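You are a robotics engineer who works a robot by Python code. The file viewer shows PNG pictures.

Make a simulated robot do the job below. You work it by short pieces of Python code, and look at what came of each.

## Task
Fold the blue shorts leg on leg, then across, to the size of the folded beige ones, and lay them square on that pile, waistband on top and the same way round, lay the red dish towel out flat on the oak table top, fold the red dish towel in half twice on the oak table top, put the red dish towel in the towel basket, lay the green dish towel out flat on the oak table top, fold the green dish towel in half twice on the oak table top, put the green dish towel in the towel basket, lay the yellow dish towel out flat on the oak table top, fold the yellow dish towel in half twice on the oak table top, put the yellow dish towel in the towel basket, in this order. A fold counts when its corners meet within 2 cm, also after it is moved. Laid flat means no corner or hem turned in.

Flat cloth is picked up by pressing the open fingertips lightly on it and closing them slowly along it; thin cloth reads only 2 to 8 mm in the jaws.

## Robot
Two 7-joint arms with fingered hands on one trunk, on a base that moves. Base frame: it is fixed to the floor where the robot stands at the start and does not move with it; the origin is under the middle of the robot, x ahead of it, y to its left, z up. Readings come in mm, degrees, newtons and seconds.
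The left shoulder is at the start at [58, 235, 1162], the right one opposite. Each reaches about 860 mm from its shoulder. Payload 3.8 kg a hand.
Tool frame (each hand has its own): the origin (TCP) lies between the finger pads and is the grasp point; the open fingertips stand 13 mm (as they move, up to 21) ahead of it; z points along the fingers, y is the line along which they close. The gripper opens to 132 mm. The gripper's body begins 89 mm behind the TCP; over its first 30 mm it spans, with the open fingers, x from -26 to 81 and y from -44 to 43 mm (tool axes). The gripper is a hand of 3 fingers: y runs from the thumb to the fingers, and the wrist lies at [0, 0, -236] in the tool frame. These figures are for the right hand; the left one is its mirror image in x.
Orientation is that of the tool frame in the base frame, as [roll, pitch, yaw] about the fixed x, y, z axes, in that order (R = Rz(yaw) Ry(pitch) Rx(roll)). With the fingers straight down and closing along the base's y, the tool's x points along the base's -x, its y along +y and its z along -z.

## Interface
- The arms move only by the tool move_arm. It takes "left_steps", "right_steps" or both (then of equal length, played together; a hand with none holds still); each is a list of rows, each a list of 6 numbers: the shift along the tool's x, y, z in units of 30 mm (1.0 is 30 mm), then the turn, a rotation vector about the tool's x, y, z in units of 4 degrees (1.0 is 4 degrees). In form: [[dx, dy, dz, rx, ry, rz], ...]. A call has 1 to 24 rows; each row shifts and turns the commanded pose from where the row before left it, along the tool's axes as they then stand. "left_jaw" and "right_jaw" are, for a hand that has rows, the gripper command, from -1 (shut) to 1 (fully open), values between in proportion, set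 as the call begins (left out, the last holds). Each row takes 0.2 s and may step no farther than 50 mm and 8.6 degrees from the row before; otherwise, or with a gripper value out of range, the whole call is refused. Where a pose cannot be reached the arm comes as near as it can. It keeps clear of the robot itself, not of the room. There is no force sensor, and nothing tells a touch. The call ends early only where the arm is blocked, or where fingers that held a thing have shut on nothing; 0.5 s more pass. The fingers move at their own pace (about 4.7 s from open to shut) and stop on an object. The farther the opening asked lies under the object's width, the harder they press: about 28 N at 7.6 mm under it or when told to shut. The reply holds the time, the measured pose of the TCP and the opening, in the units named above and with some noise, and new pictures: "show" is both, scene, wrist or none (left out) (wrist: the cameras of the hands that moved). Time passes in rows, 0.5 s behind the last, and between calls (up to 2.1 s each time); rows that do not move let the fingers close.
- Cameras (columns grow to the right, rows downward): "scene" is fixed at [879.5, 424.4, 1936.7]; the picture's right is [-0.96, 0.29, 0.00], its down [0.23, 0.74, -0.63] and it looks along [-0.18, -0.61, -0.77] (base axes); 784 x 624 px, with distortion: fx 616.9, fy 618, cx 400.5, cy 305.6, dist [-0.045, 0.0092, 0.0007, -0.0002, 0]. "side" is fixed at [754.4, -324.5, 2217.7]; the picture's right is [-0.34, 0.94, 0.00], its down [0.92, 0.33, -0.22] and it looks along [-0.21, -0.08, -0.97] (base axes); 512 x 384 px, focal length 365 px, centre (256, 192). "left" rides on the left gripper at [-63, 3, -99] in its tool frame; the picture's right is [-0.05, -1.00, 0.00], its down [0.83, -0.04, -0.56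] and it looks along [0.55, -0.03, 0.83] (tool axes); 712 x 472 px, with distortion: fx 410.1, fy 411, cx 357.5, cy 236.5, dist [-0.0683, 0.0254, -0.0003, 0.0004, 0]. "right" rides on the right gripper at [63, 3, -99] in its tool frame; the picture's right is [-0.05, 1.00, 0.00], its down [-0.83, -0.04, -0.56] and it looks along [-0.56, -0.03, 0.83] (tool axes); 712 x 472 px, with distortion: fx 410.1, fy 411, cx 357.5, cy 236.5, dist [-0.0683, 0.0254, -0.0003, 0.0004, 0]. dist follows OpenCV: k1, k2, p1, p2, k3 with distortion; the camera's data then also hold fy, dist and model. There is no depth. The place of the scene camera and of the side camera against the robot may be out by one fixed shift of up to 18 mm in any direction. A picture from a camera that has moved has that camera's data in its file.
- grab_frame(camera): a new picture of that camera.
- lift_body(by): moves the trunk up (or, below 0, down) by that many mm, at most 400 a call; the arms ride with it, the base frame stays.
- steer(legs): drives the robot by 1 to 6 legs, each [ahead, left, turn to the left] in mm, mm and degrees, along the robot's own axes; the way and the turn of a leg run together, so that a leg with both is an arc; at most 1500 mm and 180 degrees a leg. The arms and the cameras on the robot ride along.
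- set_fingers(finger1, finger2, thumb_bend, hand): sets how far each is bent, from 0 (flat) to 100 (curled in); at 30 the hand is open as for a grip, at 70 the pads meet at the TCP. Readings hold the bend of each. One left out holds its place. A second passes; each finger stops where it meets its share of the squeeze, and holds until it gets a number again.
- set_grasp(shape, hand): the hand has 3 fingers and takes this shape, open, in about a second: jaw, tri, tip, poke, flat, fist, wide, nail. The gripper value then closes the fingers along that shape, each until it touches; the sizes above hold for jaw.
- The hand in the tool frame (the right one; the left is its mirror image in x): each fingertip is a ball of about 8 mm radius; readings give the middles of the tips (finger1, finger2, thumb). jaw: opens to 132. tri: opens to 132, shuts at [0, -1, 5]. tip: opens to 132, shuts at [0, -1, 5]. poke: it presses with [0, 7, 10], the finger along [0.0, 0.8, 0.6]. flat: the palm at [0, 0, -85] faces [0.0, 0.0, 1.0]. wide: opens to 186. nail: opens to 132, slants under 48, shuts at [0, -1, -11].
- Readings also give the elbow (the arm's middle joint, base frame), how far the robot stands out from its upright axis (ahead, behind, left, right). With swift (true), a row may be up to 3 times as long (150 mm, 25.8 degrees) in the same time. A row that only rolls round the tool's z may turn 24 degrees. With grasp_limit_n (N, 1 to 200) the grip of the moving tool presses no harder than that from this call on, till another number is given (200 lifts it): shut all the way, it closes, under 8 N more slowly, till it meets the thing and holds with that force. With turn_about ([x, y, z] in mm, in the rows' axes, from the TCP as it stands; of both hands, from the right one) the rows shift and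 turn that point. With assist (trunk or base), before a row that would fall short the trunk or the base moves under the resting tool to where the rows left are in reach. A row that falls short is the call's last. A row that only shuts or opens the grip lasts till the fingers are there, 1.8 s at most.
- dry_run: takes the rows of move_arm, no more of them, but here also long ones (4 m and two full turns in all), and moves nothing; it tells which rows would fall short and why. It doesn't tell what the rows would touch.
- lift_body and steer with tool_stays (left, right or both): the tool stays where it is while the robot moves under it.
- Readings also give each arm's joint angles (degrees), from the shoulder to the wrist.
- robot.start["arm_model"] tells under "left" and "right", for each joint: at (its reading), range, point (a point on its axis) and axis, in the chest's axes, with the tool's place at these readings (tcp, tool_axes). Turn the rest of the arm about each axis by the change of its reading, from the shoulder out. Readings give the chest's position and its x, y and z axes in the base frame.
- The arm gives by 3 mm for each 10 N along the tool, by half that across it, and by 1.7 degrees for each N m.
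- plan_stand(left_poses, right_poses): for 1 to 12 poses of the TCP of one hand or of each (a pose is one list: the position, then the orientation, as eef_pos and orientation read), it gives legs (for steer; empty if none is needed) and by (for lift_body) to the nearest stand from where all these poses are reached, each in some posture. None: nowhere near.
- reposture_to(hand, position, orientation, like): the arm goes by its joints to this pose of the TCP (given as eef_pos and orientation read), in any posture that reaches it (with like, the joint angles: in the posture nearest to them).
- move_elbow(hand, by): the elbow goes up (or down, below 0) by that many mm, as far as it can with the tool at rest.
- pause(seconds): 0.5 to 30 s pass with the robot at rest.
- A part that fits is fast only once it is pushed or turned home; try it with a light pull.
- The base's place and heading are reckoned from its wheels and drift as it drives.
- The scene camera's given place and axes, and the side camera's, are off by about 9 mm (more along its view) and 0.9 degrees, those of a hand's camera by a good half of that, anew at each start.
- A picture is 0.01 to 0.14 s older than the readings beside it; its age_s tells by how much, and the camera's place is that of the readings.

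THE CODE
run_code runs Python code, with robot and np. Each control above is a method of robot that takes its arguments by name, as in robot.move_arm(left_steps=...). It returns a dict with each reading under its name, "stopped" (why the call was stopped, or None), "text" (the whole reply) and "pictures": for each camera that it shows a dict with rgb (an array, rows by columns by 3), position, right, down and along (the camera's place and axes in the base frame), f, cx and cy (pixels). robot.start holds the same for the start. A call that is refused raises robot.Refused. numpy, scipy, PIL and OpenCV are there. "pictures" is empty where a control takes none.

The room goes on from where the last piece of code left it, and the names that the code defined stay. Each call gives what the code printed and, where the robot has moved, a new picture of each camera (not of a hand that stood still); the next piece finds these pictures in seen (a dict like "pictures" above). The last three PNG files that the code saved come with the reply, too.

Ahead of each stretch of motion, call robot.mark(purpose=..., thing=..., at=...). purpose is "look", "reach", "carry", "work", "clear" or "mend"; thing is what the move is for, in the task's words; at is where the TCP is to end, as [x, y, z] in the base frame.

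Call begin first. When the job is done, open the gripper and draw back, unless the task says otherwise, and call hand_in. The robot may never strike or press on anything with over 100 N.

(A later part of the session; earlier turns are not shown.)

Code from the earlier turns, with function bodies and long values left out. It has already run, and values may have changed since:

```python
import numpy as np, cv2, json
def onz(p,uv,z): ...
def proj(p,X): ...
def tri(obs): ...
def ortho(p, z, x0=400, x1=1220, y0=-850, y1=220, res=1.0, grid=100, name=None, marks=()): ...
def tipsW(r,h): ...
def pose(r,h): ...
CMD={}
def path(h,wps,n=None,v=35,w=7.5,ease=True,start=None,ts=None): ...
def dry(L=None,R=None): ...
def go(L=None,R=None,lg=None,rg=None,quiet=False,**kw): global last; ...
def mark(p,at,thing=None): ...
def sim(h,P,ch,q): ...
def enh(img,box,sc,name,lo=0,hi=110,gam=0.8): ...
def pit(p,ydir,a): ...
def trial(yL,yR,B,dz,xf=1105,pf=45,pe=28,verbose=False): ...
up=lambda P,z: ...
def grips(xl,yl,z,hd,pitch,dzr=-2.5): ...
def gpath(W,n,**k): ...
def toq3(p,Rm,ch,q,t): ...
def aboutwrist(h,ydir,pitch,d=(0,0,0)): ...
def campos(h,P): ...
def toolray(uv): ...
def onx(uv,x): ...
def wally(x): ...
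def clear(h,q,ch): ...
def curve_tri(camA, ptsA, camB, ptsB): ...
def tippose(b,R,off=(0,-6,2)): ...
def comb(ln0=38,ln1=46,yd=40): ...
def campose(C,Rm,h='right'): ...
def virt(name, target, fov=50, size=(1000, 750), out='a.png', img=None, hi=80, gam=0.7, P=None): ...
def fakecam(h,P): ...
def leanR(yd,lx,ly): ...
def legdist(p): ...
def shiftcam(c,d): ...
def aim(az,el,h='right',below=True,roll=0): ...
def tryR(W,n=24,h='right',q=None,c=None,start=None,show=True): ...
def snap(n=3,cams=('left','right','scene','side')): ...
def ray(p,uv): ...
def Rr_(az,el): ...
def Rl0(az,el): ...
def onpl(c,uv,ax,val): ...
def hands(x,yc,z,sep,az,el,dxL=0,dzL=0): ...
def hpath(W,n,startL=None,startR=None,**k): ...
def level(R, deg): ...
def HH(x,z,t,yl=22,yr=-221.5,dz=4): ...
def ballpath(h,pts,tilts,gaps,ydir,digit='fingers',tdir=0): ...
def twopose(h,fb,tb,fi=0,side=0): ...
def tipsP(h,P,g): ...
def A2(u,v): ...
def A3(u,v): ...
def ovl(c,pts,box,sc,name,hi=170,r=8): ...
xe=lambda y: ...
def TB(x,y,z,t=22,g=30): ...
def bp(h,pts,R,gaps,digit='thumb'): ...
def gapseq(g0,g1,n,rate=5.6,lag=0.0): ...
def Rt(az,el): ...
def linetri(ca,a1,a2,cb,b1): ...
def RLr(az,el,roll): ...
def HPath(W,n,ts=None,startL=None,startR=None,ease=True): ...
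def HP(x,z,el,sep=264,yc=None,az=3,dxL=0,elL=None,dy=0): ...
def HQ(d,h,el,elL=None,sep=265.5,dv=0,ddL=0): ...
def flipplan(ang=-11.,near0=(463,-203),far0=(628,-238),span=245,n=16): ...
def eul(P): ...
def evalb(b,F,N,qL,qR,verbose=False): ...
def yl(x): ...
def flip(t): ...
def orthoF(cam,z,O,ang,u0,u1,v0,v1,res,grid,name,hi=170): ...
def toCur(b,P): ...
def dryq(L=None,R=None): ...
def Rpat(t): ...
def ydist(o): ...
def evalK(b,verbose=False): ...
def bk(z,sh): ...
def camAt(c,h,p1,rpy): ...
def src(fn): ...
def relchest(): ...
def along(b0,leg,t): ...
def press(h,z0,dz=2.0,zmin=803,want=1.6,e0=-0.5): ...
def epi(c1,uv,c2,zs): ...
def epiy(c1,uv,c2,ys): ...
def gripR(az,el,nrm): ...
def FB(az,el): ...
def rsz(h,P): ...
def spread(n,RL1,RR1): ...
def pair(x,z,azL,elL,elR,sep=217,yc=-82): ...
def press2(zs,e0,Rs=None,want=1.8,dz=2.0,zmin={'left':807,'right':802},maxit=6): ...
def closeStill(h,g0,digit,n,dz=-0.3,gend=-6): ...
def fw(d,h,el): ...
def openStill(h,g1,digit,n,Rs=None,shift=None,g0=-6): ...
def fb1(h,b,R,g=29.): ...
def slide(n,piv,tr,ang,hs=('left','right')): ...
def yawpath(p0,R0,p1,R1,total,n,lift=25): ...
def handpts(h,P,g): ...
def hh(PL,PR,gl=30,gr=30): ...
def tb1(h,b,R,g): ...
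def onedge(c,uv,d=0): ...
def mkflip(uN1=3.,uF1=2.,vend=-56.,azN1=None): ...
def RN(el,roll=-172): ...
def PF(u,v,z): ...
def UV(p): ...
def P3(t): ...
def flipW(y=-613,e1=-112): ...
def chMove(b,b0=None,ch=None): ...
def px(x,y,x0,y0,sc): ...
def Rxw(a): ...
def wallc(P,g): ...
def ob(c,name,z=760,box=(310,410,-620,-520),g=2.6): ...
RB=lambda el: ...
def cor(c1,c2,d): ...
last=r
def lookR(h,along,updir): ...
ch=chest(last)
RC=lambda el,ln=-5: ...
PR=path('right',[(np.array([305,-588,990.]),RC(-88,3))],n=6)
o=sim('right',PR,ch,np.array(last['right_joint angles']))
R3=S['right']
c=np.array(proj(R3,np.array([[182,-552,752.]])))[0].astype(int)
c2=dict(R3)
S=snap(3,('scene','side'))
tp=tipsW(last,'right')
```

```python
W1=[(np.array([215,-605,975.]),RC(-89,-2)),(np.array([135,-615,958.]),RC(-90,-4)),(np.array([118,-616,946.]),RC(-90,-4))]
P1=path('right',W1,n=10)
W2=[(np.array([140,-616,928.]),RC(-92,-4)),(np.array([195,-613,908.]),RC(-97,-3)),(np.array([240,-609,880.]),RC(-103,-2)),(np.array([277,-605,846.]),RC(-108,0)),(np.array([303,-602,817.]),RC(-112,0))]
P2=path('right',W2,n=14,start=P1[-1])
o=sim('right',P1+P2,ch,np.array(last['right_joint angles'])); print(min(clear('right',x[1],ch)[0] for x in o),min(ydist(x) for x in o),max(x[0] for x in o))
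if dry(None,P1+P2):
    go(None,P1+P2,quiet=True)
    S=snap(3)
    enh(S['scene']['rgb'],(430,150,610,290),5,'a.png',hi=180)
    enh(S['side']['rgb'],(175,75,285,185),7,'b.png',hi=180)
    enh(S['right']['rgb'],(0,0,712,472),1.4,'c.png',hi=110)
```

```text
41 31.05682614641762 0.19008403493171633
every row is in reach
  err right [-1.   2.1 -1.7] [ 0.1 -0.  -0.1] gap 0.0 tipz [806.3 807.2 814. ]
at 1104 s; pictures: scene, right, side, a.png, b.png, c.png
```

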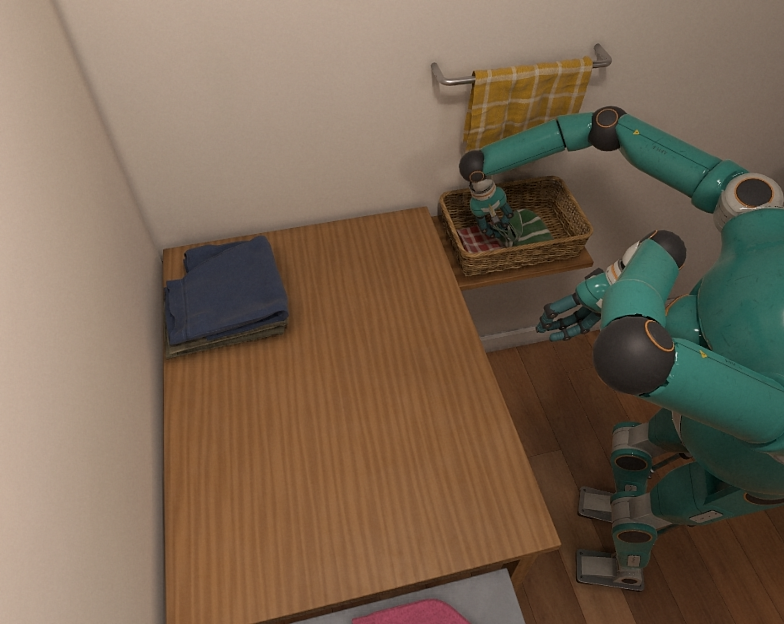

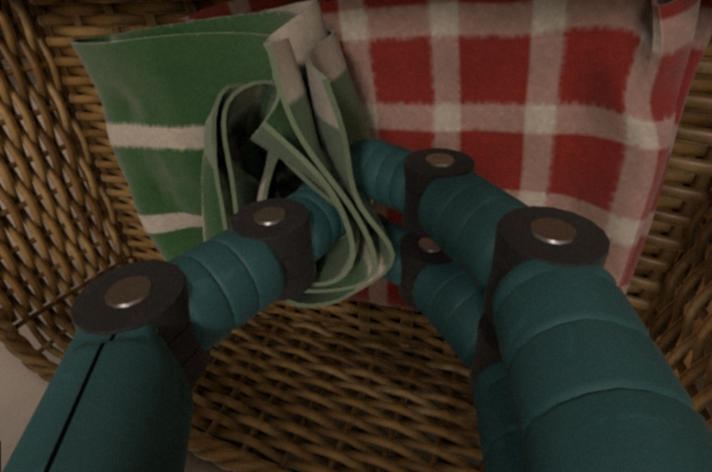

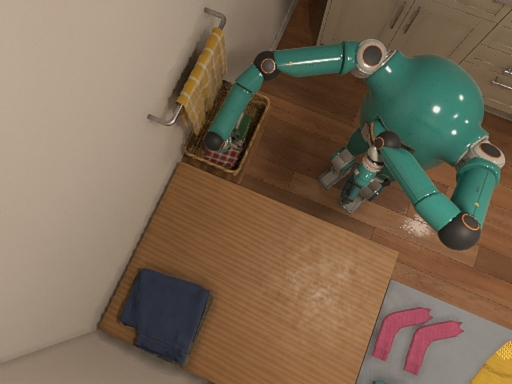

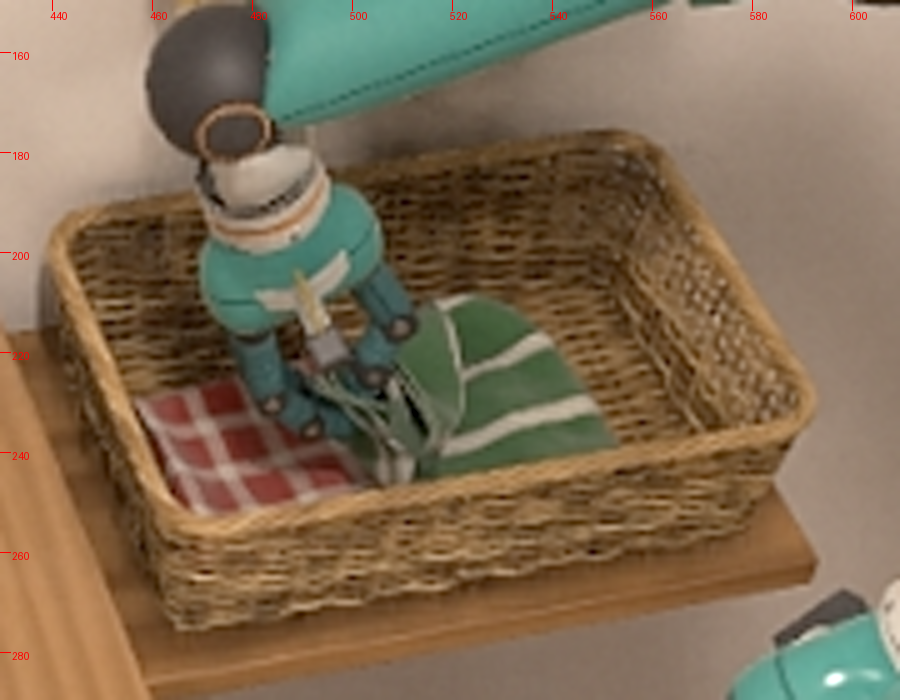

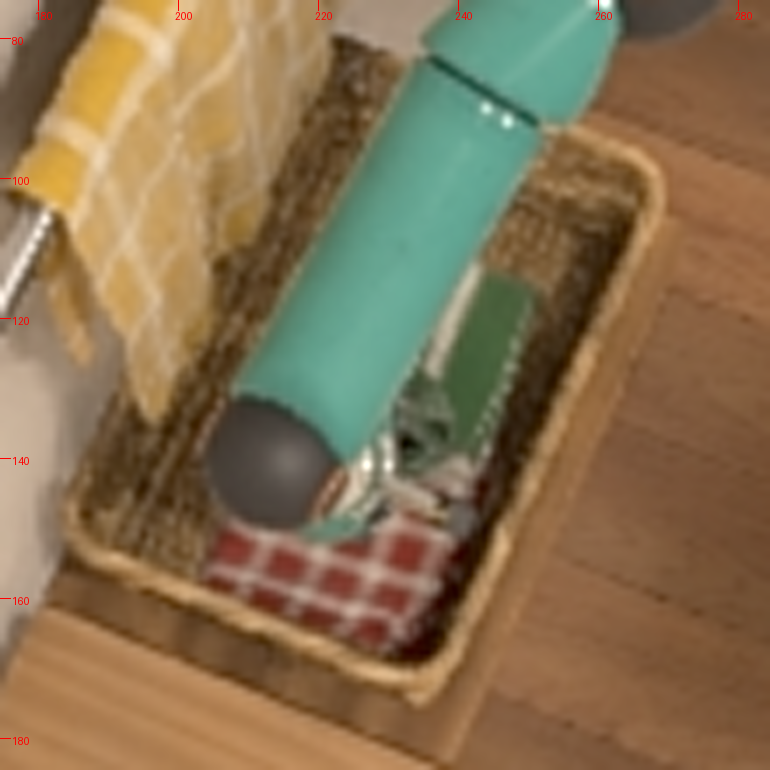

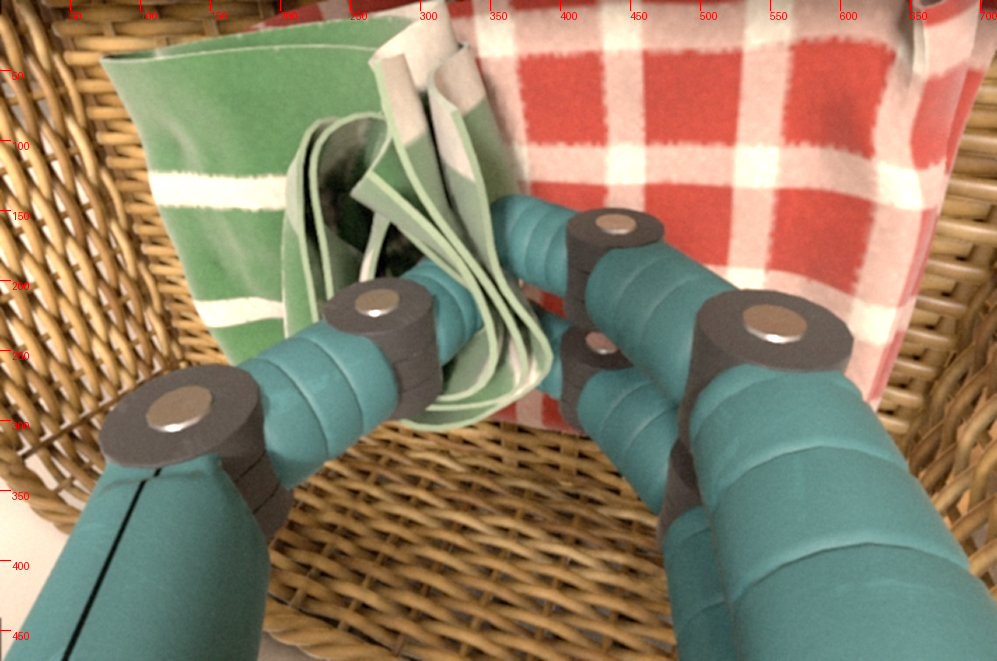

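```python
P1=path('right',[(np.array([314,-603,803.]),RC(-112,0)),(np.array([321,-604,791.]),RC(-110,0))],n=4)
go(None,P1,quiet=True)
Rs=[Rt(-3,e) for e in np.linspace(-107,-88,6)]
P2=openStill('right',18,'thumb',6,Rs=Rs,shift=np.array([2,0,-2.]),g0=-3)
print(wallc(P2[-1],18))
mark('clear',P2[-1][0])
go(None,P2,rg=18,quiet=True)
S=snap(3)
enh(S['scene']['rgb'],(430,150,610,290),5,'a.png',hi=180)
enh(S['right']['rgb'],(0,0,712,472),1.4,'c.png',hi=110)
print(tipsW(last,'right').round())
```

```text
err right [-0.4  1.4 -1.5] [ 0.1 -0.1 -0.2] gap 0.0 tipz [780.7 781.5 787.8]
{'tb': (79, 67, 779), 'tD': (97, 67, 793), 'tP': (115, 70, 821), 'fbo': (44, 56, 780), 'fDo': (26, 56, 796), 'fPo': (13, 60, 825), 'fbi': (45, 80, 780), 'fDi': (27, 80, 796), 'fPi': (14, 84, 825), 'cam': (66, 30, 871)}
  err right [-1.3  1.1 -1. ] [ 0.2 -0.2 -0.3] gap 13.7 tipz [789.1 788.7 790.3]
[[ 342. -592.  789.]
 [ 342. -616.  789.]
 [ 321. -603.  790.]]
at 1107 s; pictures: scene, right, side, a.png, c.png
```

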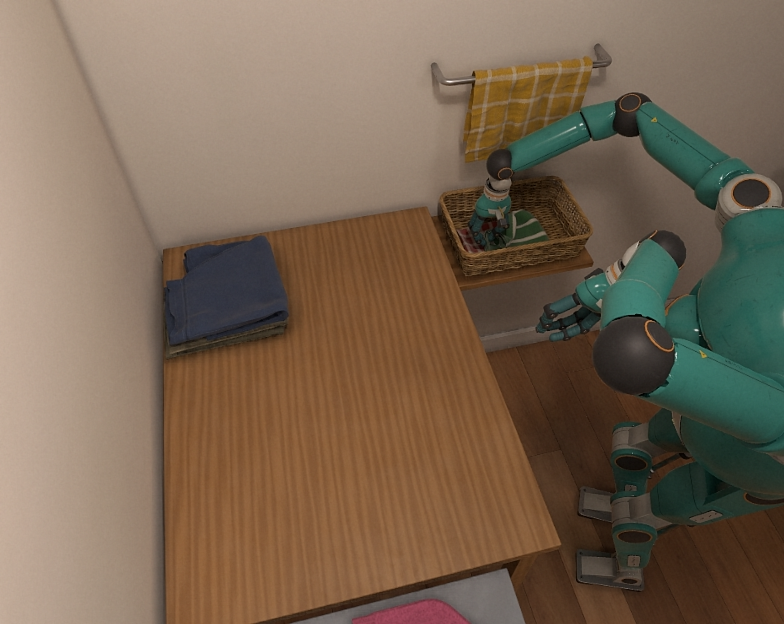

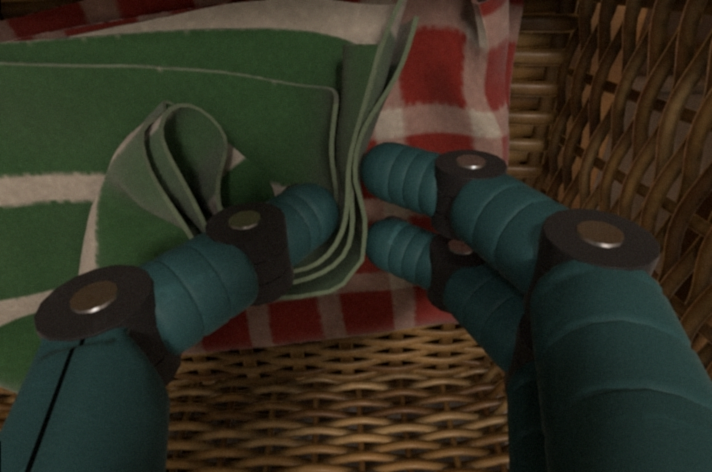

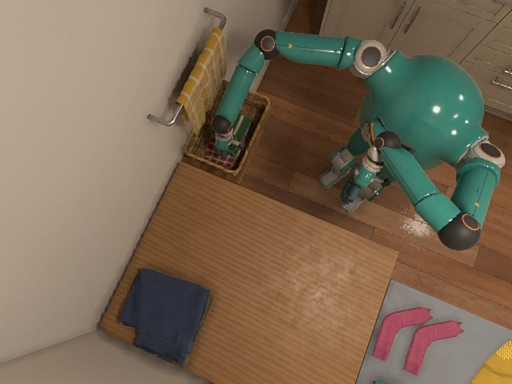

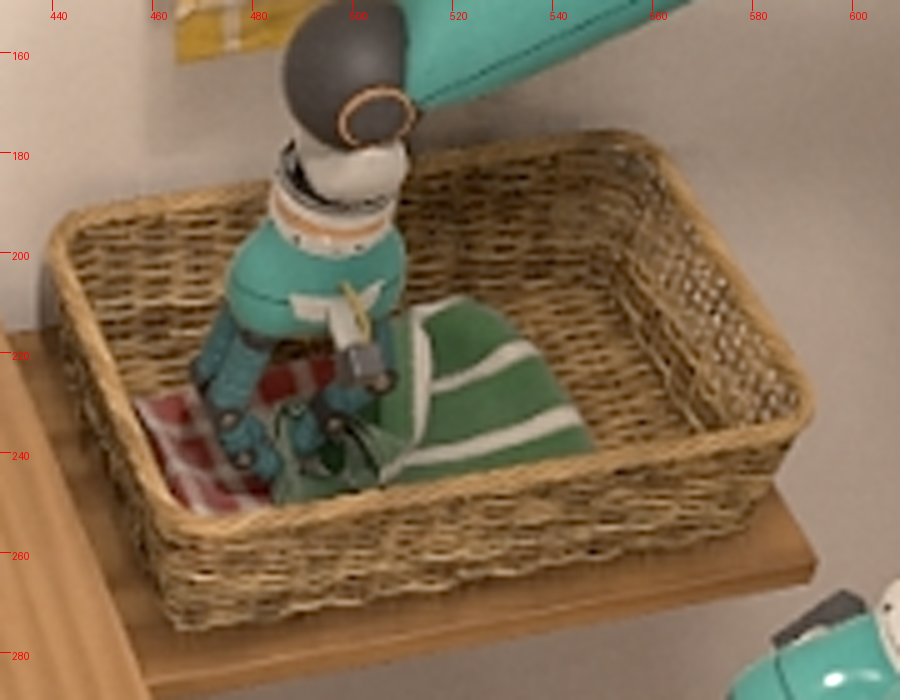

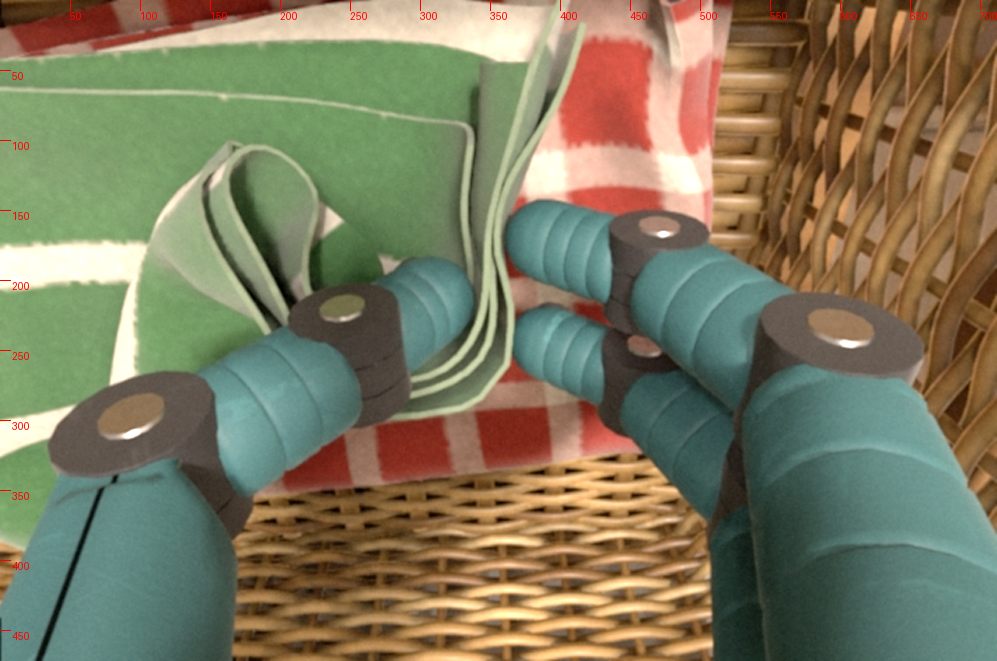

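```python
g=20
W=[tb1('right',[324,-615,789],RC(-86,-4),g),tb1('right',[330,-640,789],RC(-81,-11),g),tb1('right',[336,-672,791],RC(-75,-17),g)]
PR=path('right',W,n=10)
o=sim('right',PR,ch,np.array(last['right_joint angles'])); print(min(clear('right',x[1],ch)[0] for x in o),min(ydist(x) for x in o),max(x[0] for x in o),wallc(PR[-1],g))
if dry(None,PR):
    mark('mend',PR[-1][0])
    go(None,PR,rg=g+2,quiet=True)
    S=snap(3)
    enh(S['scene']['rgb'],(430,150,610,290),5,'a.png',hi=180)
    enh(S['side']['rgb'],(175,75,285,185),7,'b.png',hi=180)
    enh(S['right']['rgb'],(0,0,712,472),1.4,'c.png',hi=110)
```

```text
103 28.07807842598976 0.18749057260943125 {'tb': (59, 135, 783), 'tD': (79, 131, 792), 'tP': (103, 125, 814), 'fbo': (23, 123, 789), 'fDo': (10, 117, 808), 'fPo': (5, 110, 838), 'fbi': (25, 147, 796), 'fDi': (12, 141, 815), 'fPi': (9, 134, 845), 'cam': (60, 44, 853)}
every row is in reach
  err right [-1.6  0.8 -1.4] [ 0.1 -0.1 -0.3] gap 21.8 tipz [794.8 800.9 789.7]
at 1110 s; pictures: scene, right, side, a.png, b.png, c.png
```

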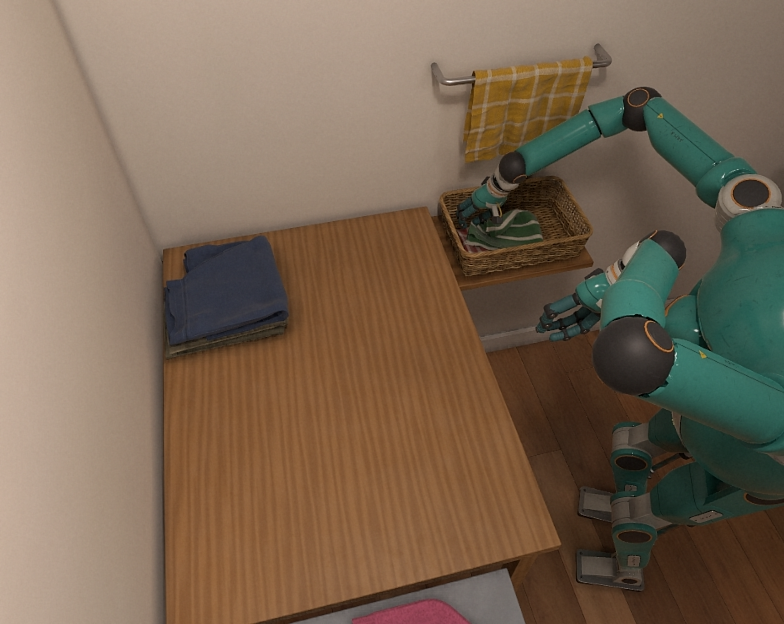

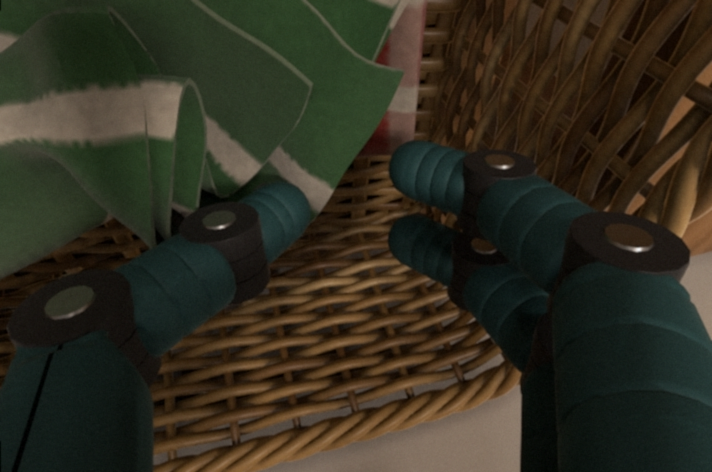

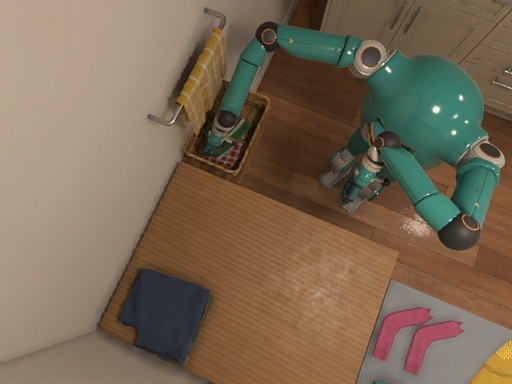

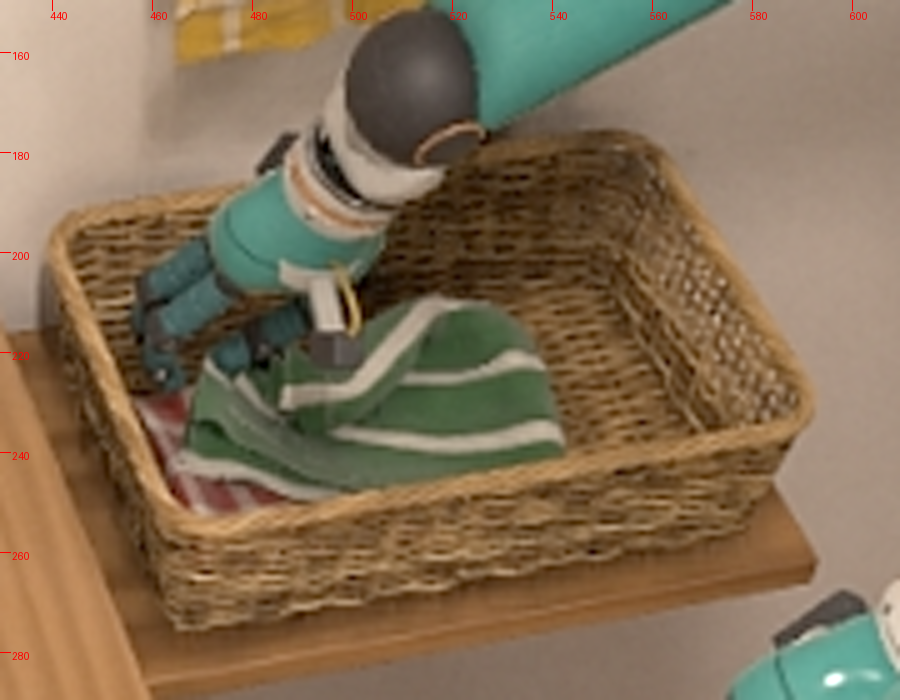

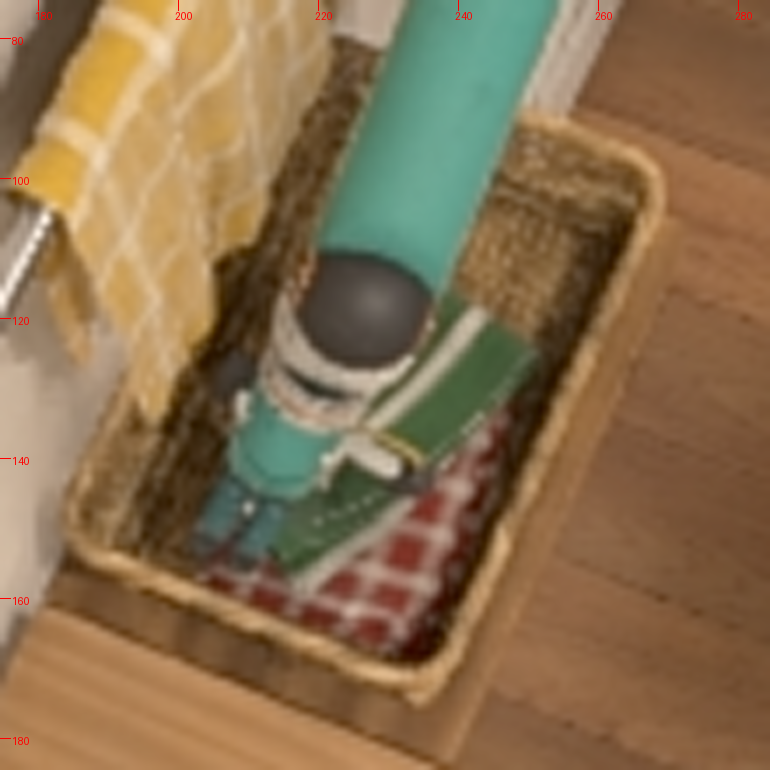

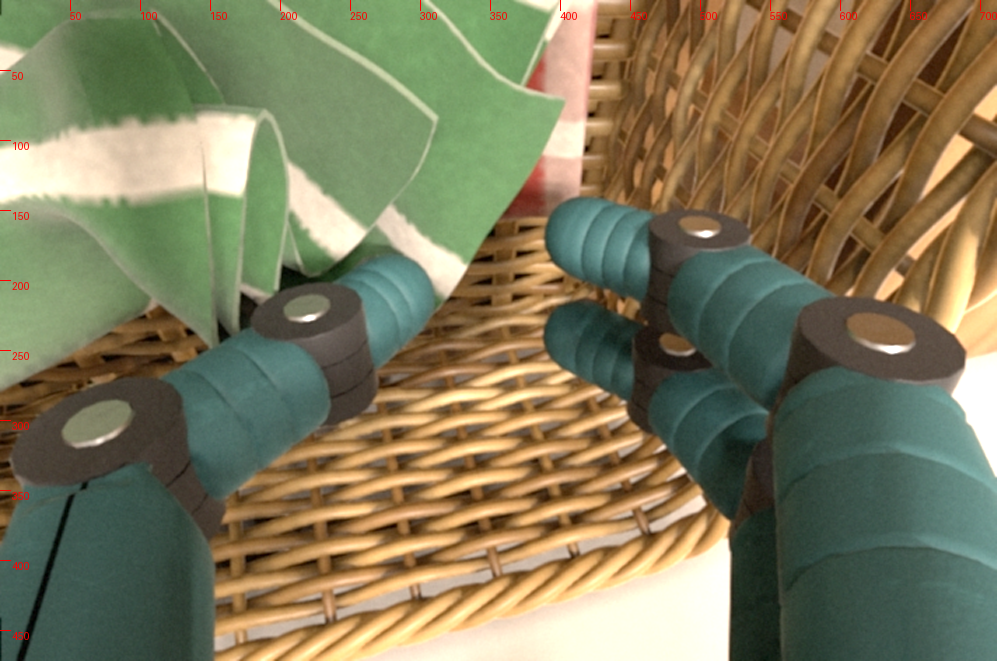

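```python
W=[tb1('right',[340,-672,812],RC(-75,-17),g),(np.array([335,-640,850.]),RC(-78,-9)),(np.array([290,-600,872.]),RC(-82,0))]
PR=path('right',W,n=9)
o=sim('right',PR,ch,np.array(last['right_joint angles'])); print(min(ydist(x) for x in o))
mark('mend',PR[-1][0])
go(None,PR,rg=70,quiet=True)
S=snap(4); J1=S['right']
enh(S['scene']['rgb'],(430,150,610,290),5,'a.png',hi=180)
enh(J1['rgb'],(100,0,600,330),2,'c.png',hi=110)
c2=dict(J1); c2['rgb']=np.clip(J1['rgb']*2.0,0,255); ortho(c2,768,130,410,-730,-520,res=0.3,grid=20,name='b.png')
```

```text
18.639987370005393
  err right [-0.5  1.4 -1. ] [-0.  -0.3 -0.2] gap 69.4 tipz [872.  871.5 860.1]
at 1112 s; pictures: scene, right, side, a.png, c.png, b.png
```

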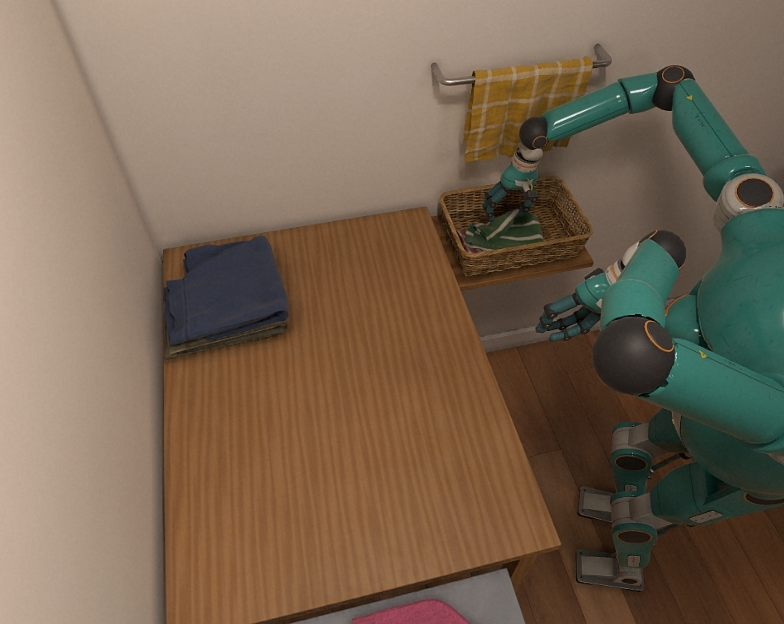

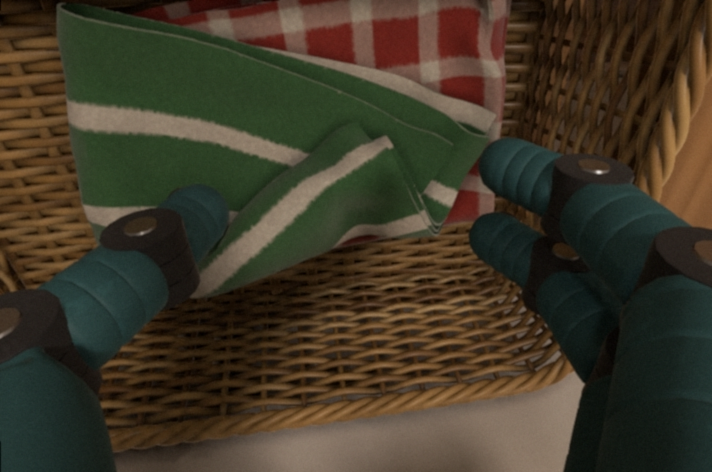

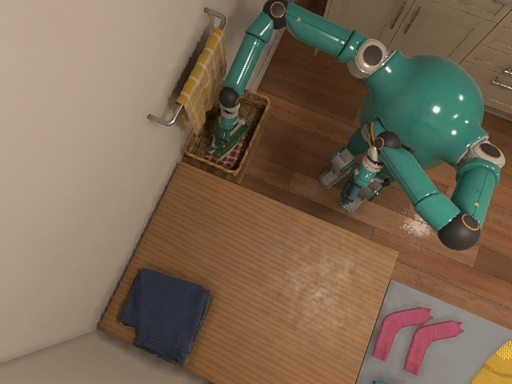

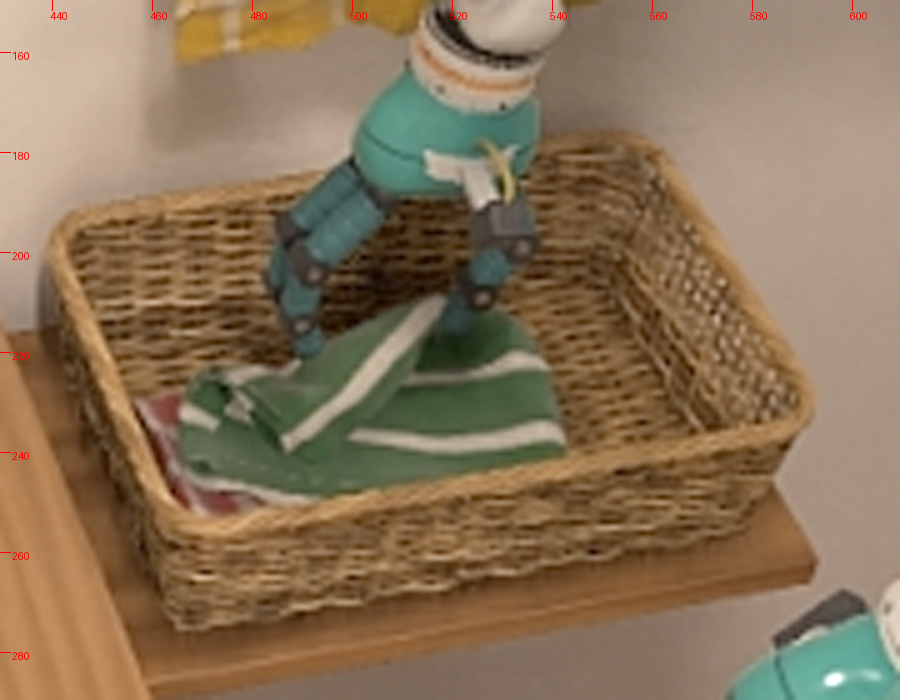

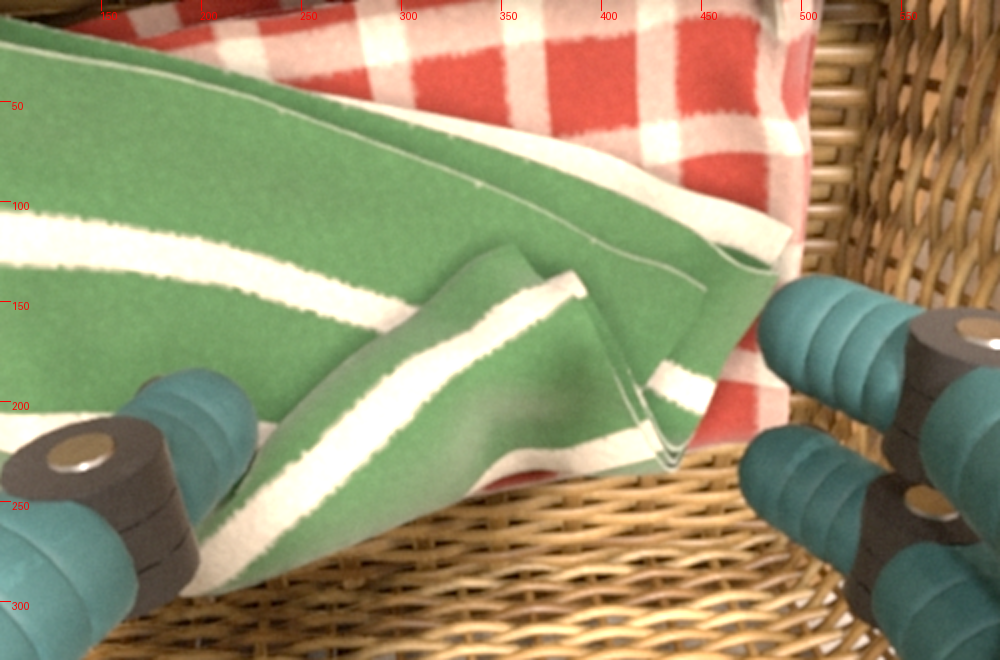

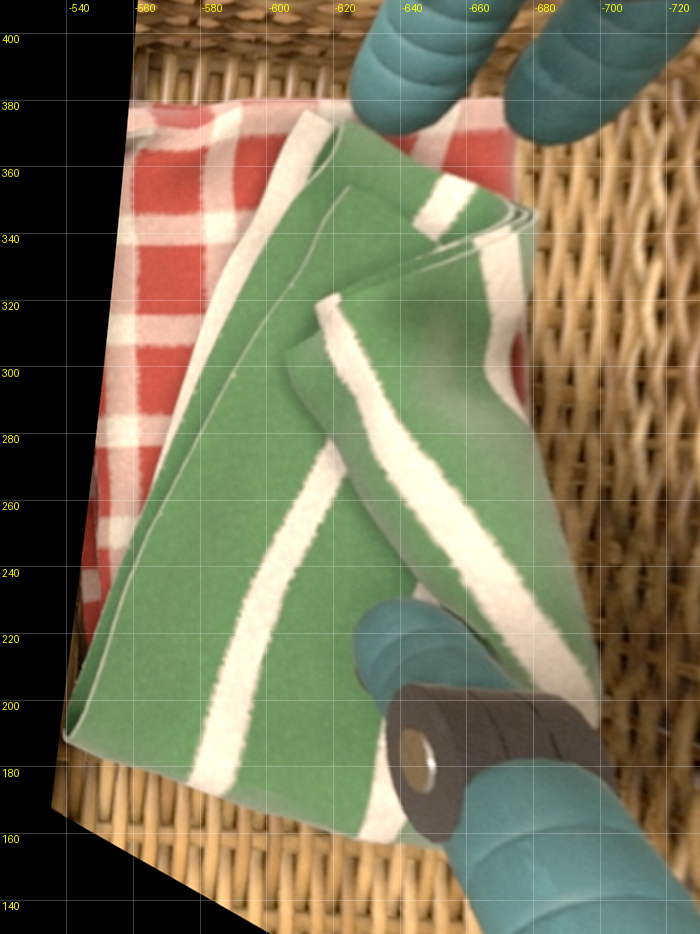

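```python
g=40
W=[tb1('right',[252,-606,835],RC(-72,0),g),tb1('right',[258,-612,803],RC(-62,-2),g)]
PR=path('right',W,n=7)
o=sim('right',PR,ch,np.array(last['right_joint angles'])); print(min(ydist(x) for x in o))
mark('mend',PR[-1][0])
go(None,PR,rg=g,quiet=True)
S=snap(4); J2=S['right']
enh(J2['rgb'],(150,0,650,330),2,'c.png',hi=110)
print(J1['position'].round(),J2['position'].round())
```

```text
39.15222340355888
  err right [-1.3  1.5 -1. ] [-0.   0.  -0.1] gap 40.2 tipz [827.5 828.8 802.3]
[ 285. -540.  967.] [ 243. -547.  905.]
at 1114 s; pictures: scene, right, side, c.png
```

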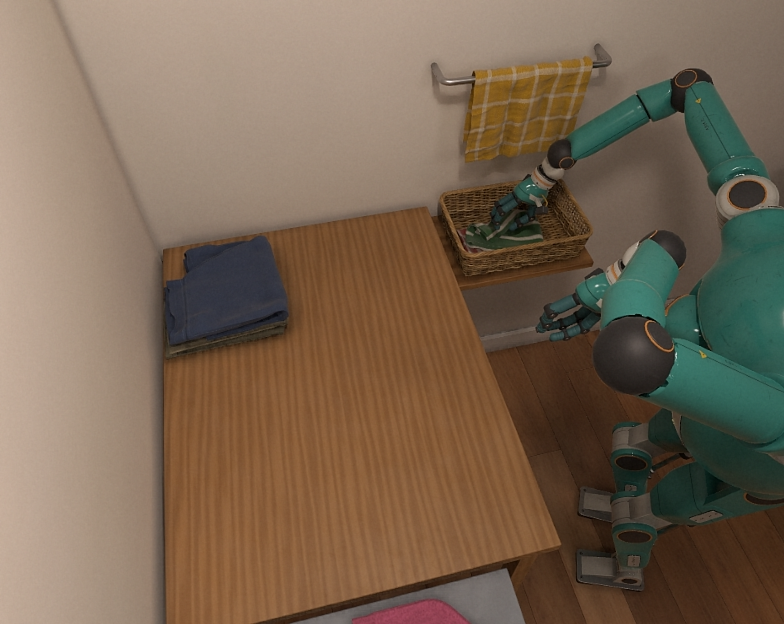

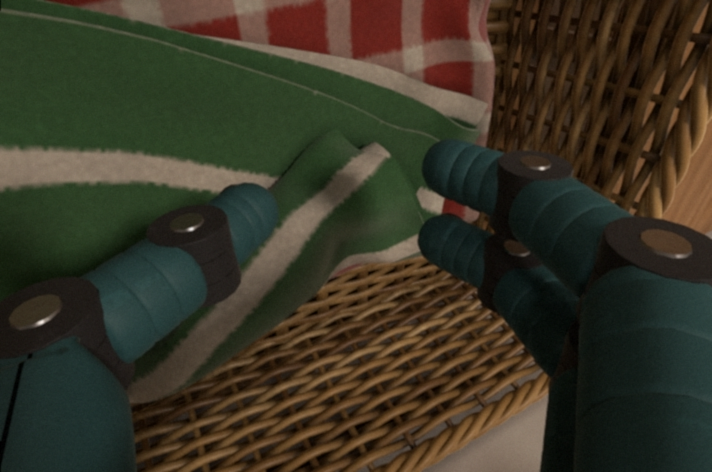

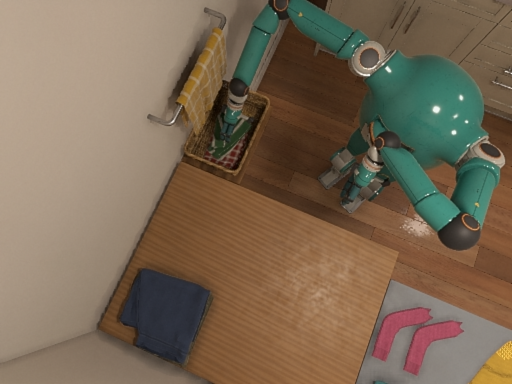

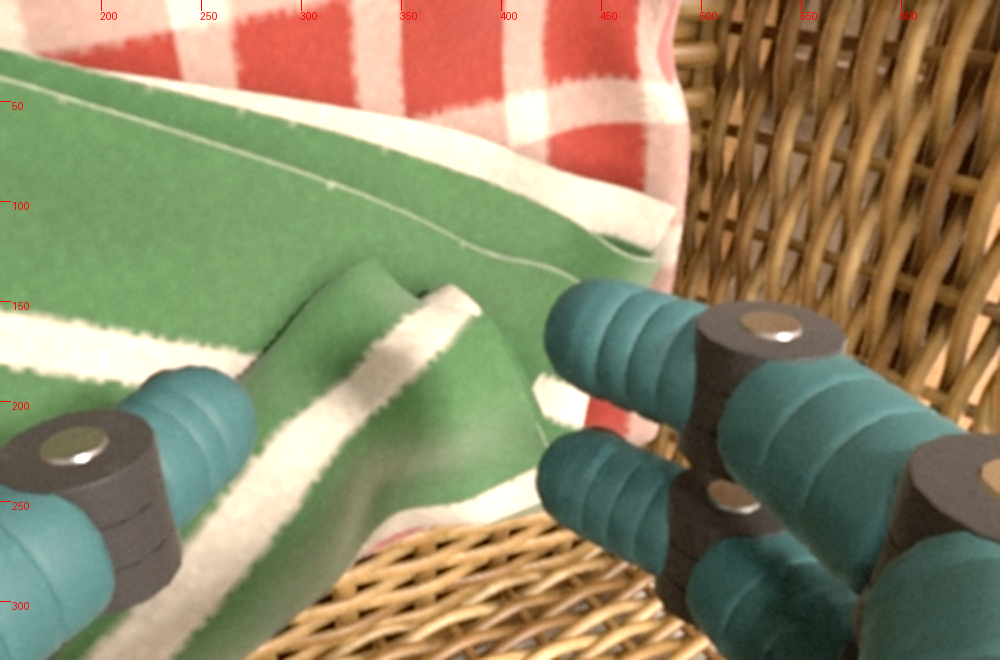

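```python
def q1(x,y): return px(x,y,100,0,2)
def q2(x,y): return px(x,y,150,0,2)
for k,(a,b) in {'tip':(q1(513,245),q2(370,259)),'stripeA':(q1(572,270),q2(455,285)),'stripeB':(q1(586,296),q2(481,311)),'Aedge':(q1(479,184),q2(331,185)),'Aedge2':(q1(594,241),q2(464,243)),'D':(q1(793,233),q2(675,206)),'B':(q1(776,270),q2(660,257)),'Astripe':(q1(417,308),q2(257,355))}.items():
    X,e=tri([(J1,a),(J2,b)]); print(k,X.round(1),np.round(e,2))
```

```text
tip [ 305.2 -611.   755.4] [1.2 1.2]
stripeA [ 318.4 -615.9  767.2] [1.4 1.4]
stripeB [ 320.7 -620.4  773.5] [0.9 0.9]
Aedge [ 298.1 -593.8  757.1] [1.2 1.2]
Aedge2 [ 326.7 -612.4  756.9] [1.1 1.1]
D [ 378.9 -614.2  764.3] [0.5 0.5]
B [ 373.8 -623.7  766.6] [1.4 1.4]
Astripe [ 277.4 -623.5  758. ] [1.1 1.1]
at 1114 s; pictures: none, as the robot has not moved
```

```python
R_=RC(-63,-3)
W=[tb1('right',[262,-607,775],RC(-65,-2),g),tb1('right',[268,-609,768],RC(-65,-2),g),tb1('right',[285,-617,767.5],R_,g),tb1('right',[300,-625,767.5],R_,g)]
PR=path('right',W,n=10,ts=np.cumsum([3,1.5,2.5,2.5]))
mark('mend',PR[-1][0])
go(None,PR,quiet=True)
S=snap(3); J3=S['right']
enh(J3['rgb'],(100,0,600,400),2,'c.png',hi=100)
enh(S['scene']['rgb'],(430,150,610,290),5,'a.png',hi=180)
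print(tipsW(last,'right').round(1))
```

```text
err right [-0.9  1.5 -1.3] [0.5 0.1 0.1] gap 40.2 tipz [790.7 792.2 766.6]
[[ 349.8 -613.   790.7]
 [ 348.6 -635.9  792.2]
 [ 298.2 -622.8  766.6]]
at 1116 s; pictures: scene, right, side, c.png, a.png
```

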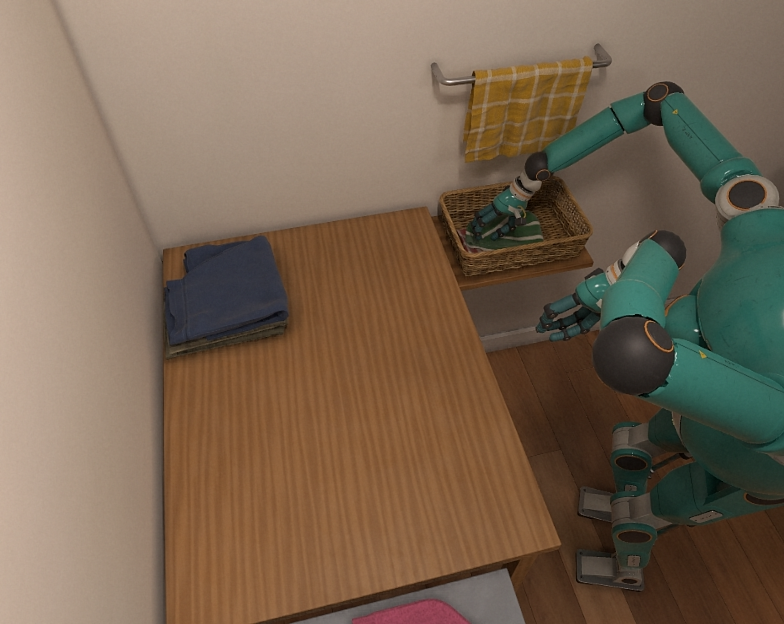

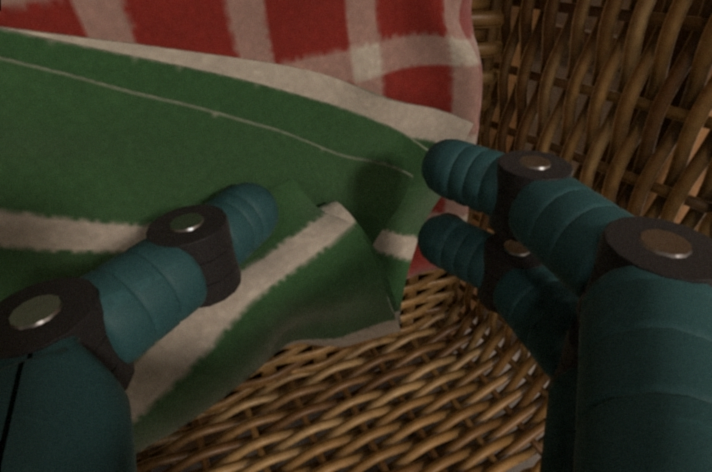

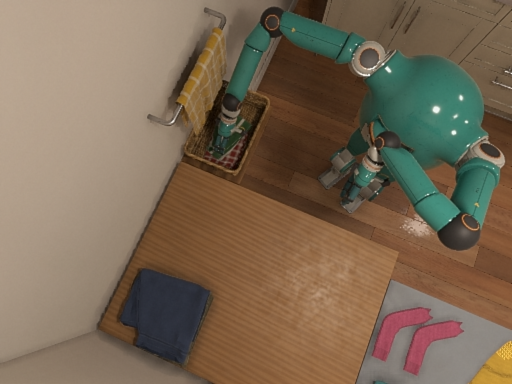

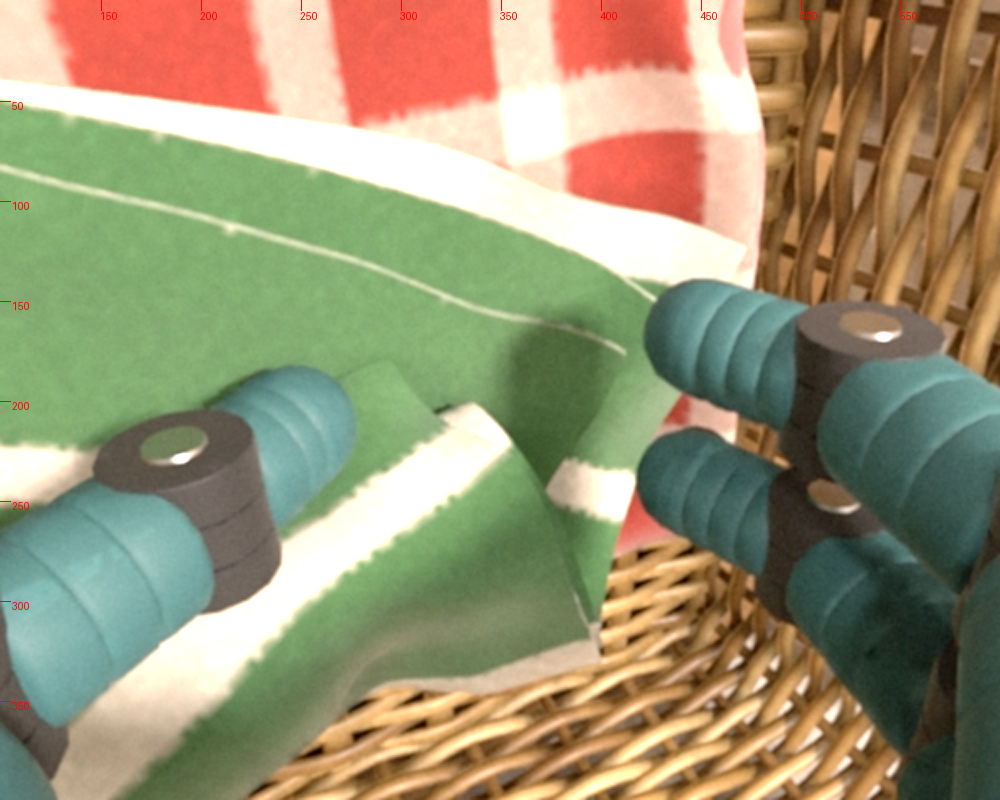

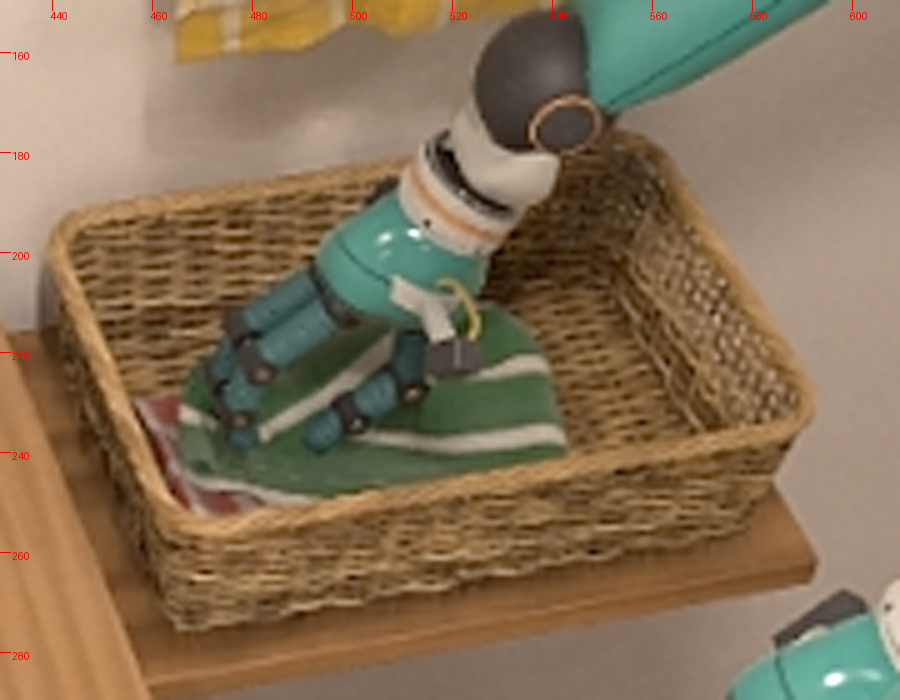

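```python
import inspect
S=snap(900,['right','scene','side'])
print(S.keys())
print(pose('right') if callable(pose) else pose)
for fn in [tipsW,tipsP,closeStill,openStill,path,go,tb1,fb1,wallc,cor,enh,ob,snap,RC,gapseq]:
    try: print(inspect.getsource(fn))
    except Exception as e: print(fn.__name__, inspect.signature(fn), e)
```

```text
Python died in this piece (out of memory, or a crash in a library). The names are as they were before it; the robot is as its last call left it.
at 1116 s; pictures: none, as the robot has not moved
```

```python
print([n for n in ['snap','pose','tipsW','closeStill','path','go','tb1','fb1','wallc','cor','enh','ob','RC','last','CMD'] if n in globals()])
print(CMD['right'][0] if isinstance(CMD['right'],(list,tuple)) else CMD['right'])
import resource
print(resource.getrusage(resource.RUSAGE_SELF).ru_maxrss/1e3,'MB')
print(len(globals()))
```

```text
['snap', 'pose', 'tipsW', 'closeStill', 'path', 'go', 'tb1', 'fb1', 'wallc', 'cor', 'enh', 'ob', 'RC', 'last', 'CMD']
[ 323.1 -625.3  784.5]
538.22 MB
718
at 1116 s; pictures: none, as the robot has not moved
```

```python
import sys
def _sz(o,d=0):
    if isinstance(o,np.ndarray): return o.nbytes
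    if d>3: return 0
    if isinstance(o,dict): return sum(_sz(v,d+1) for v in list(o.values())[:200])
    if isinstance(o,(list,tuple)): return sum(_sz(v,d+1) for v in o[:200])
    return 0
_big=sorted([(_sz(v),k) for k,v in list(globals().items()) if not k.startswith('__')],reverse=True)[:60]
print([(round(s/1e6,1),k) for s,k in _big])
print(sum(s for s,k in _big)/1e6)
```

```text
[(63.2, 'OBS'), (25.7, 'sil'), (16.3, 'V'), (16.3, 'S2'), (16.3, 'S'), (9.9, 'S0'), (5.9, 'sc_'), (5.9, 'cs_'), (5.9, 'cs'), (5.9, 'cS'), (5.9, 'A_sc'), (4.1, 'seen'), (4.1, 'P5'), (4.1, 'P4'), (4.0, 'cr2'), (4.0, 'cr'), (4.0, 'cl1'), (4.0, 'cl'), (4.0, 'c2_'), (4.0, 'c2'), (4.0, 'c1_'), (4.0, 'c0'), (4.0, 'Sp'), (4.0, 'R3'), (4.0, 'R2'), (4.0, 'R1'), (4.0, 'L1'), (4.0, 'J3'), (4.0, 'J2'), (4.0, 'J1'), (4.0, 'H9'), (4.0, 'H8'), (4.0, 'H7'), (4.0, 'H6'), (4.0, 'H5'), (4.0, 'H4'), (4.0, 'H3'), (4.0, 'H2'), (4.0, 'H11'), (4.0, 'H10'), (4.0, 'H1'), (4.0, 'G7'), (4.0, 'G6'), (4.0, 'G5'), (4.0, 'G4'), (4.0, 'G3'), (4.0, 'G2'), (4.0, 'G1'), (4.0, 'C6'), (4.0, 'C5'), (4.0, 'C4'), (4.0, 'C1'), (4.0, 'imgD'), (4.0, 'imgC'), (4.0, 'imgB'), (4.0, 'imgA'), (4.0, 'im'), (4.0, 'A_r'), (2.4, 'sd'), (2.4, 'cd2')]
371.422304
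at 1116 s; pictures: none, as the robot has not moved
```

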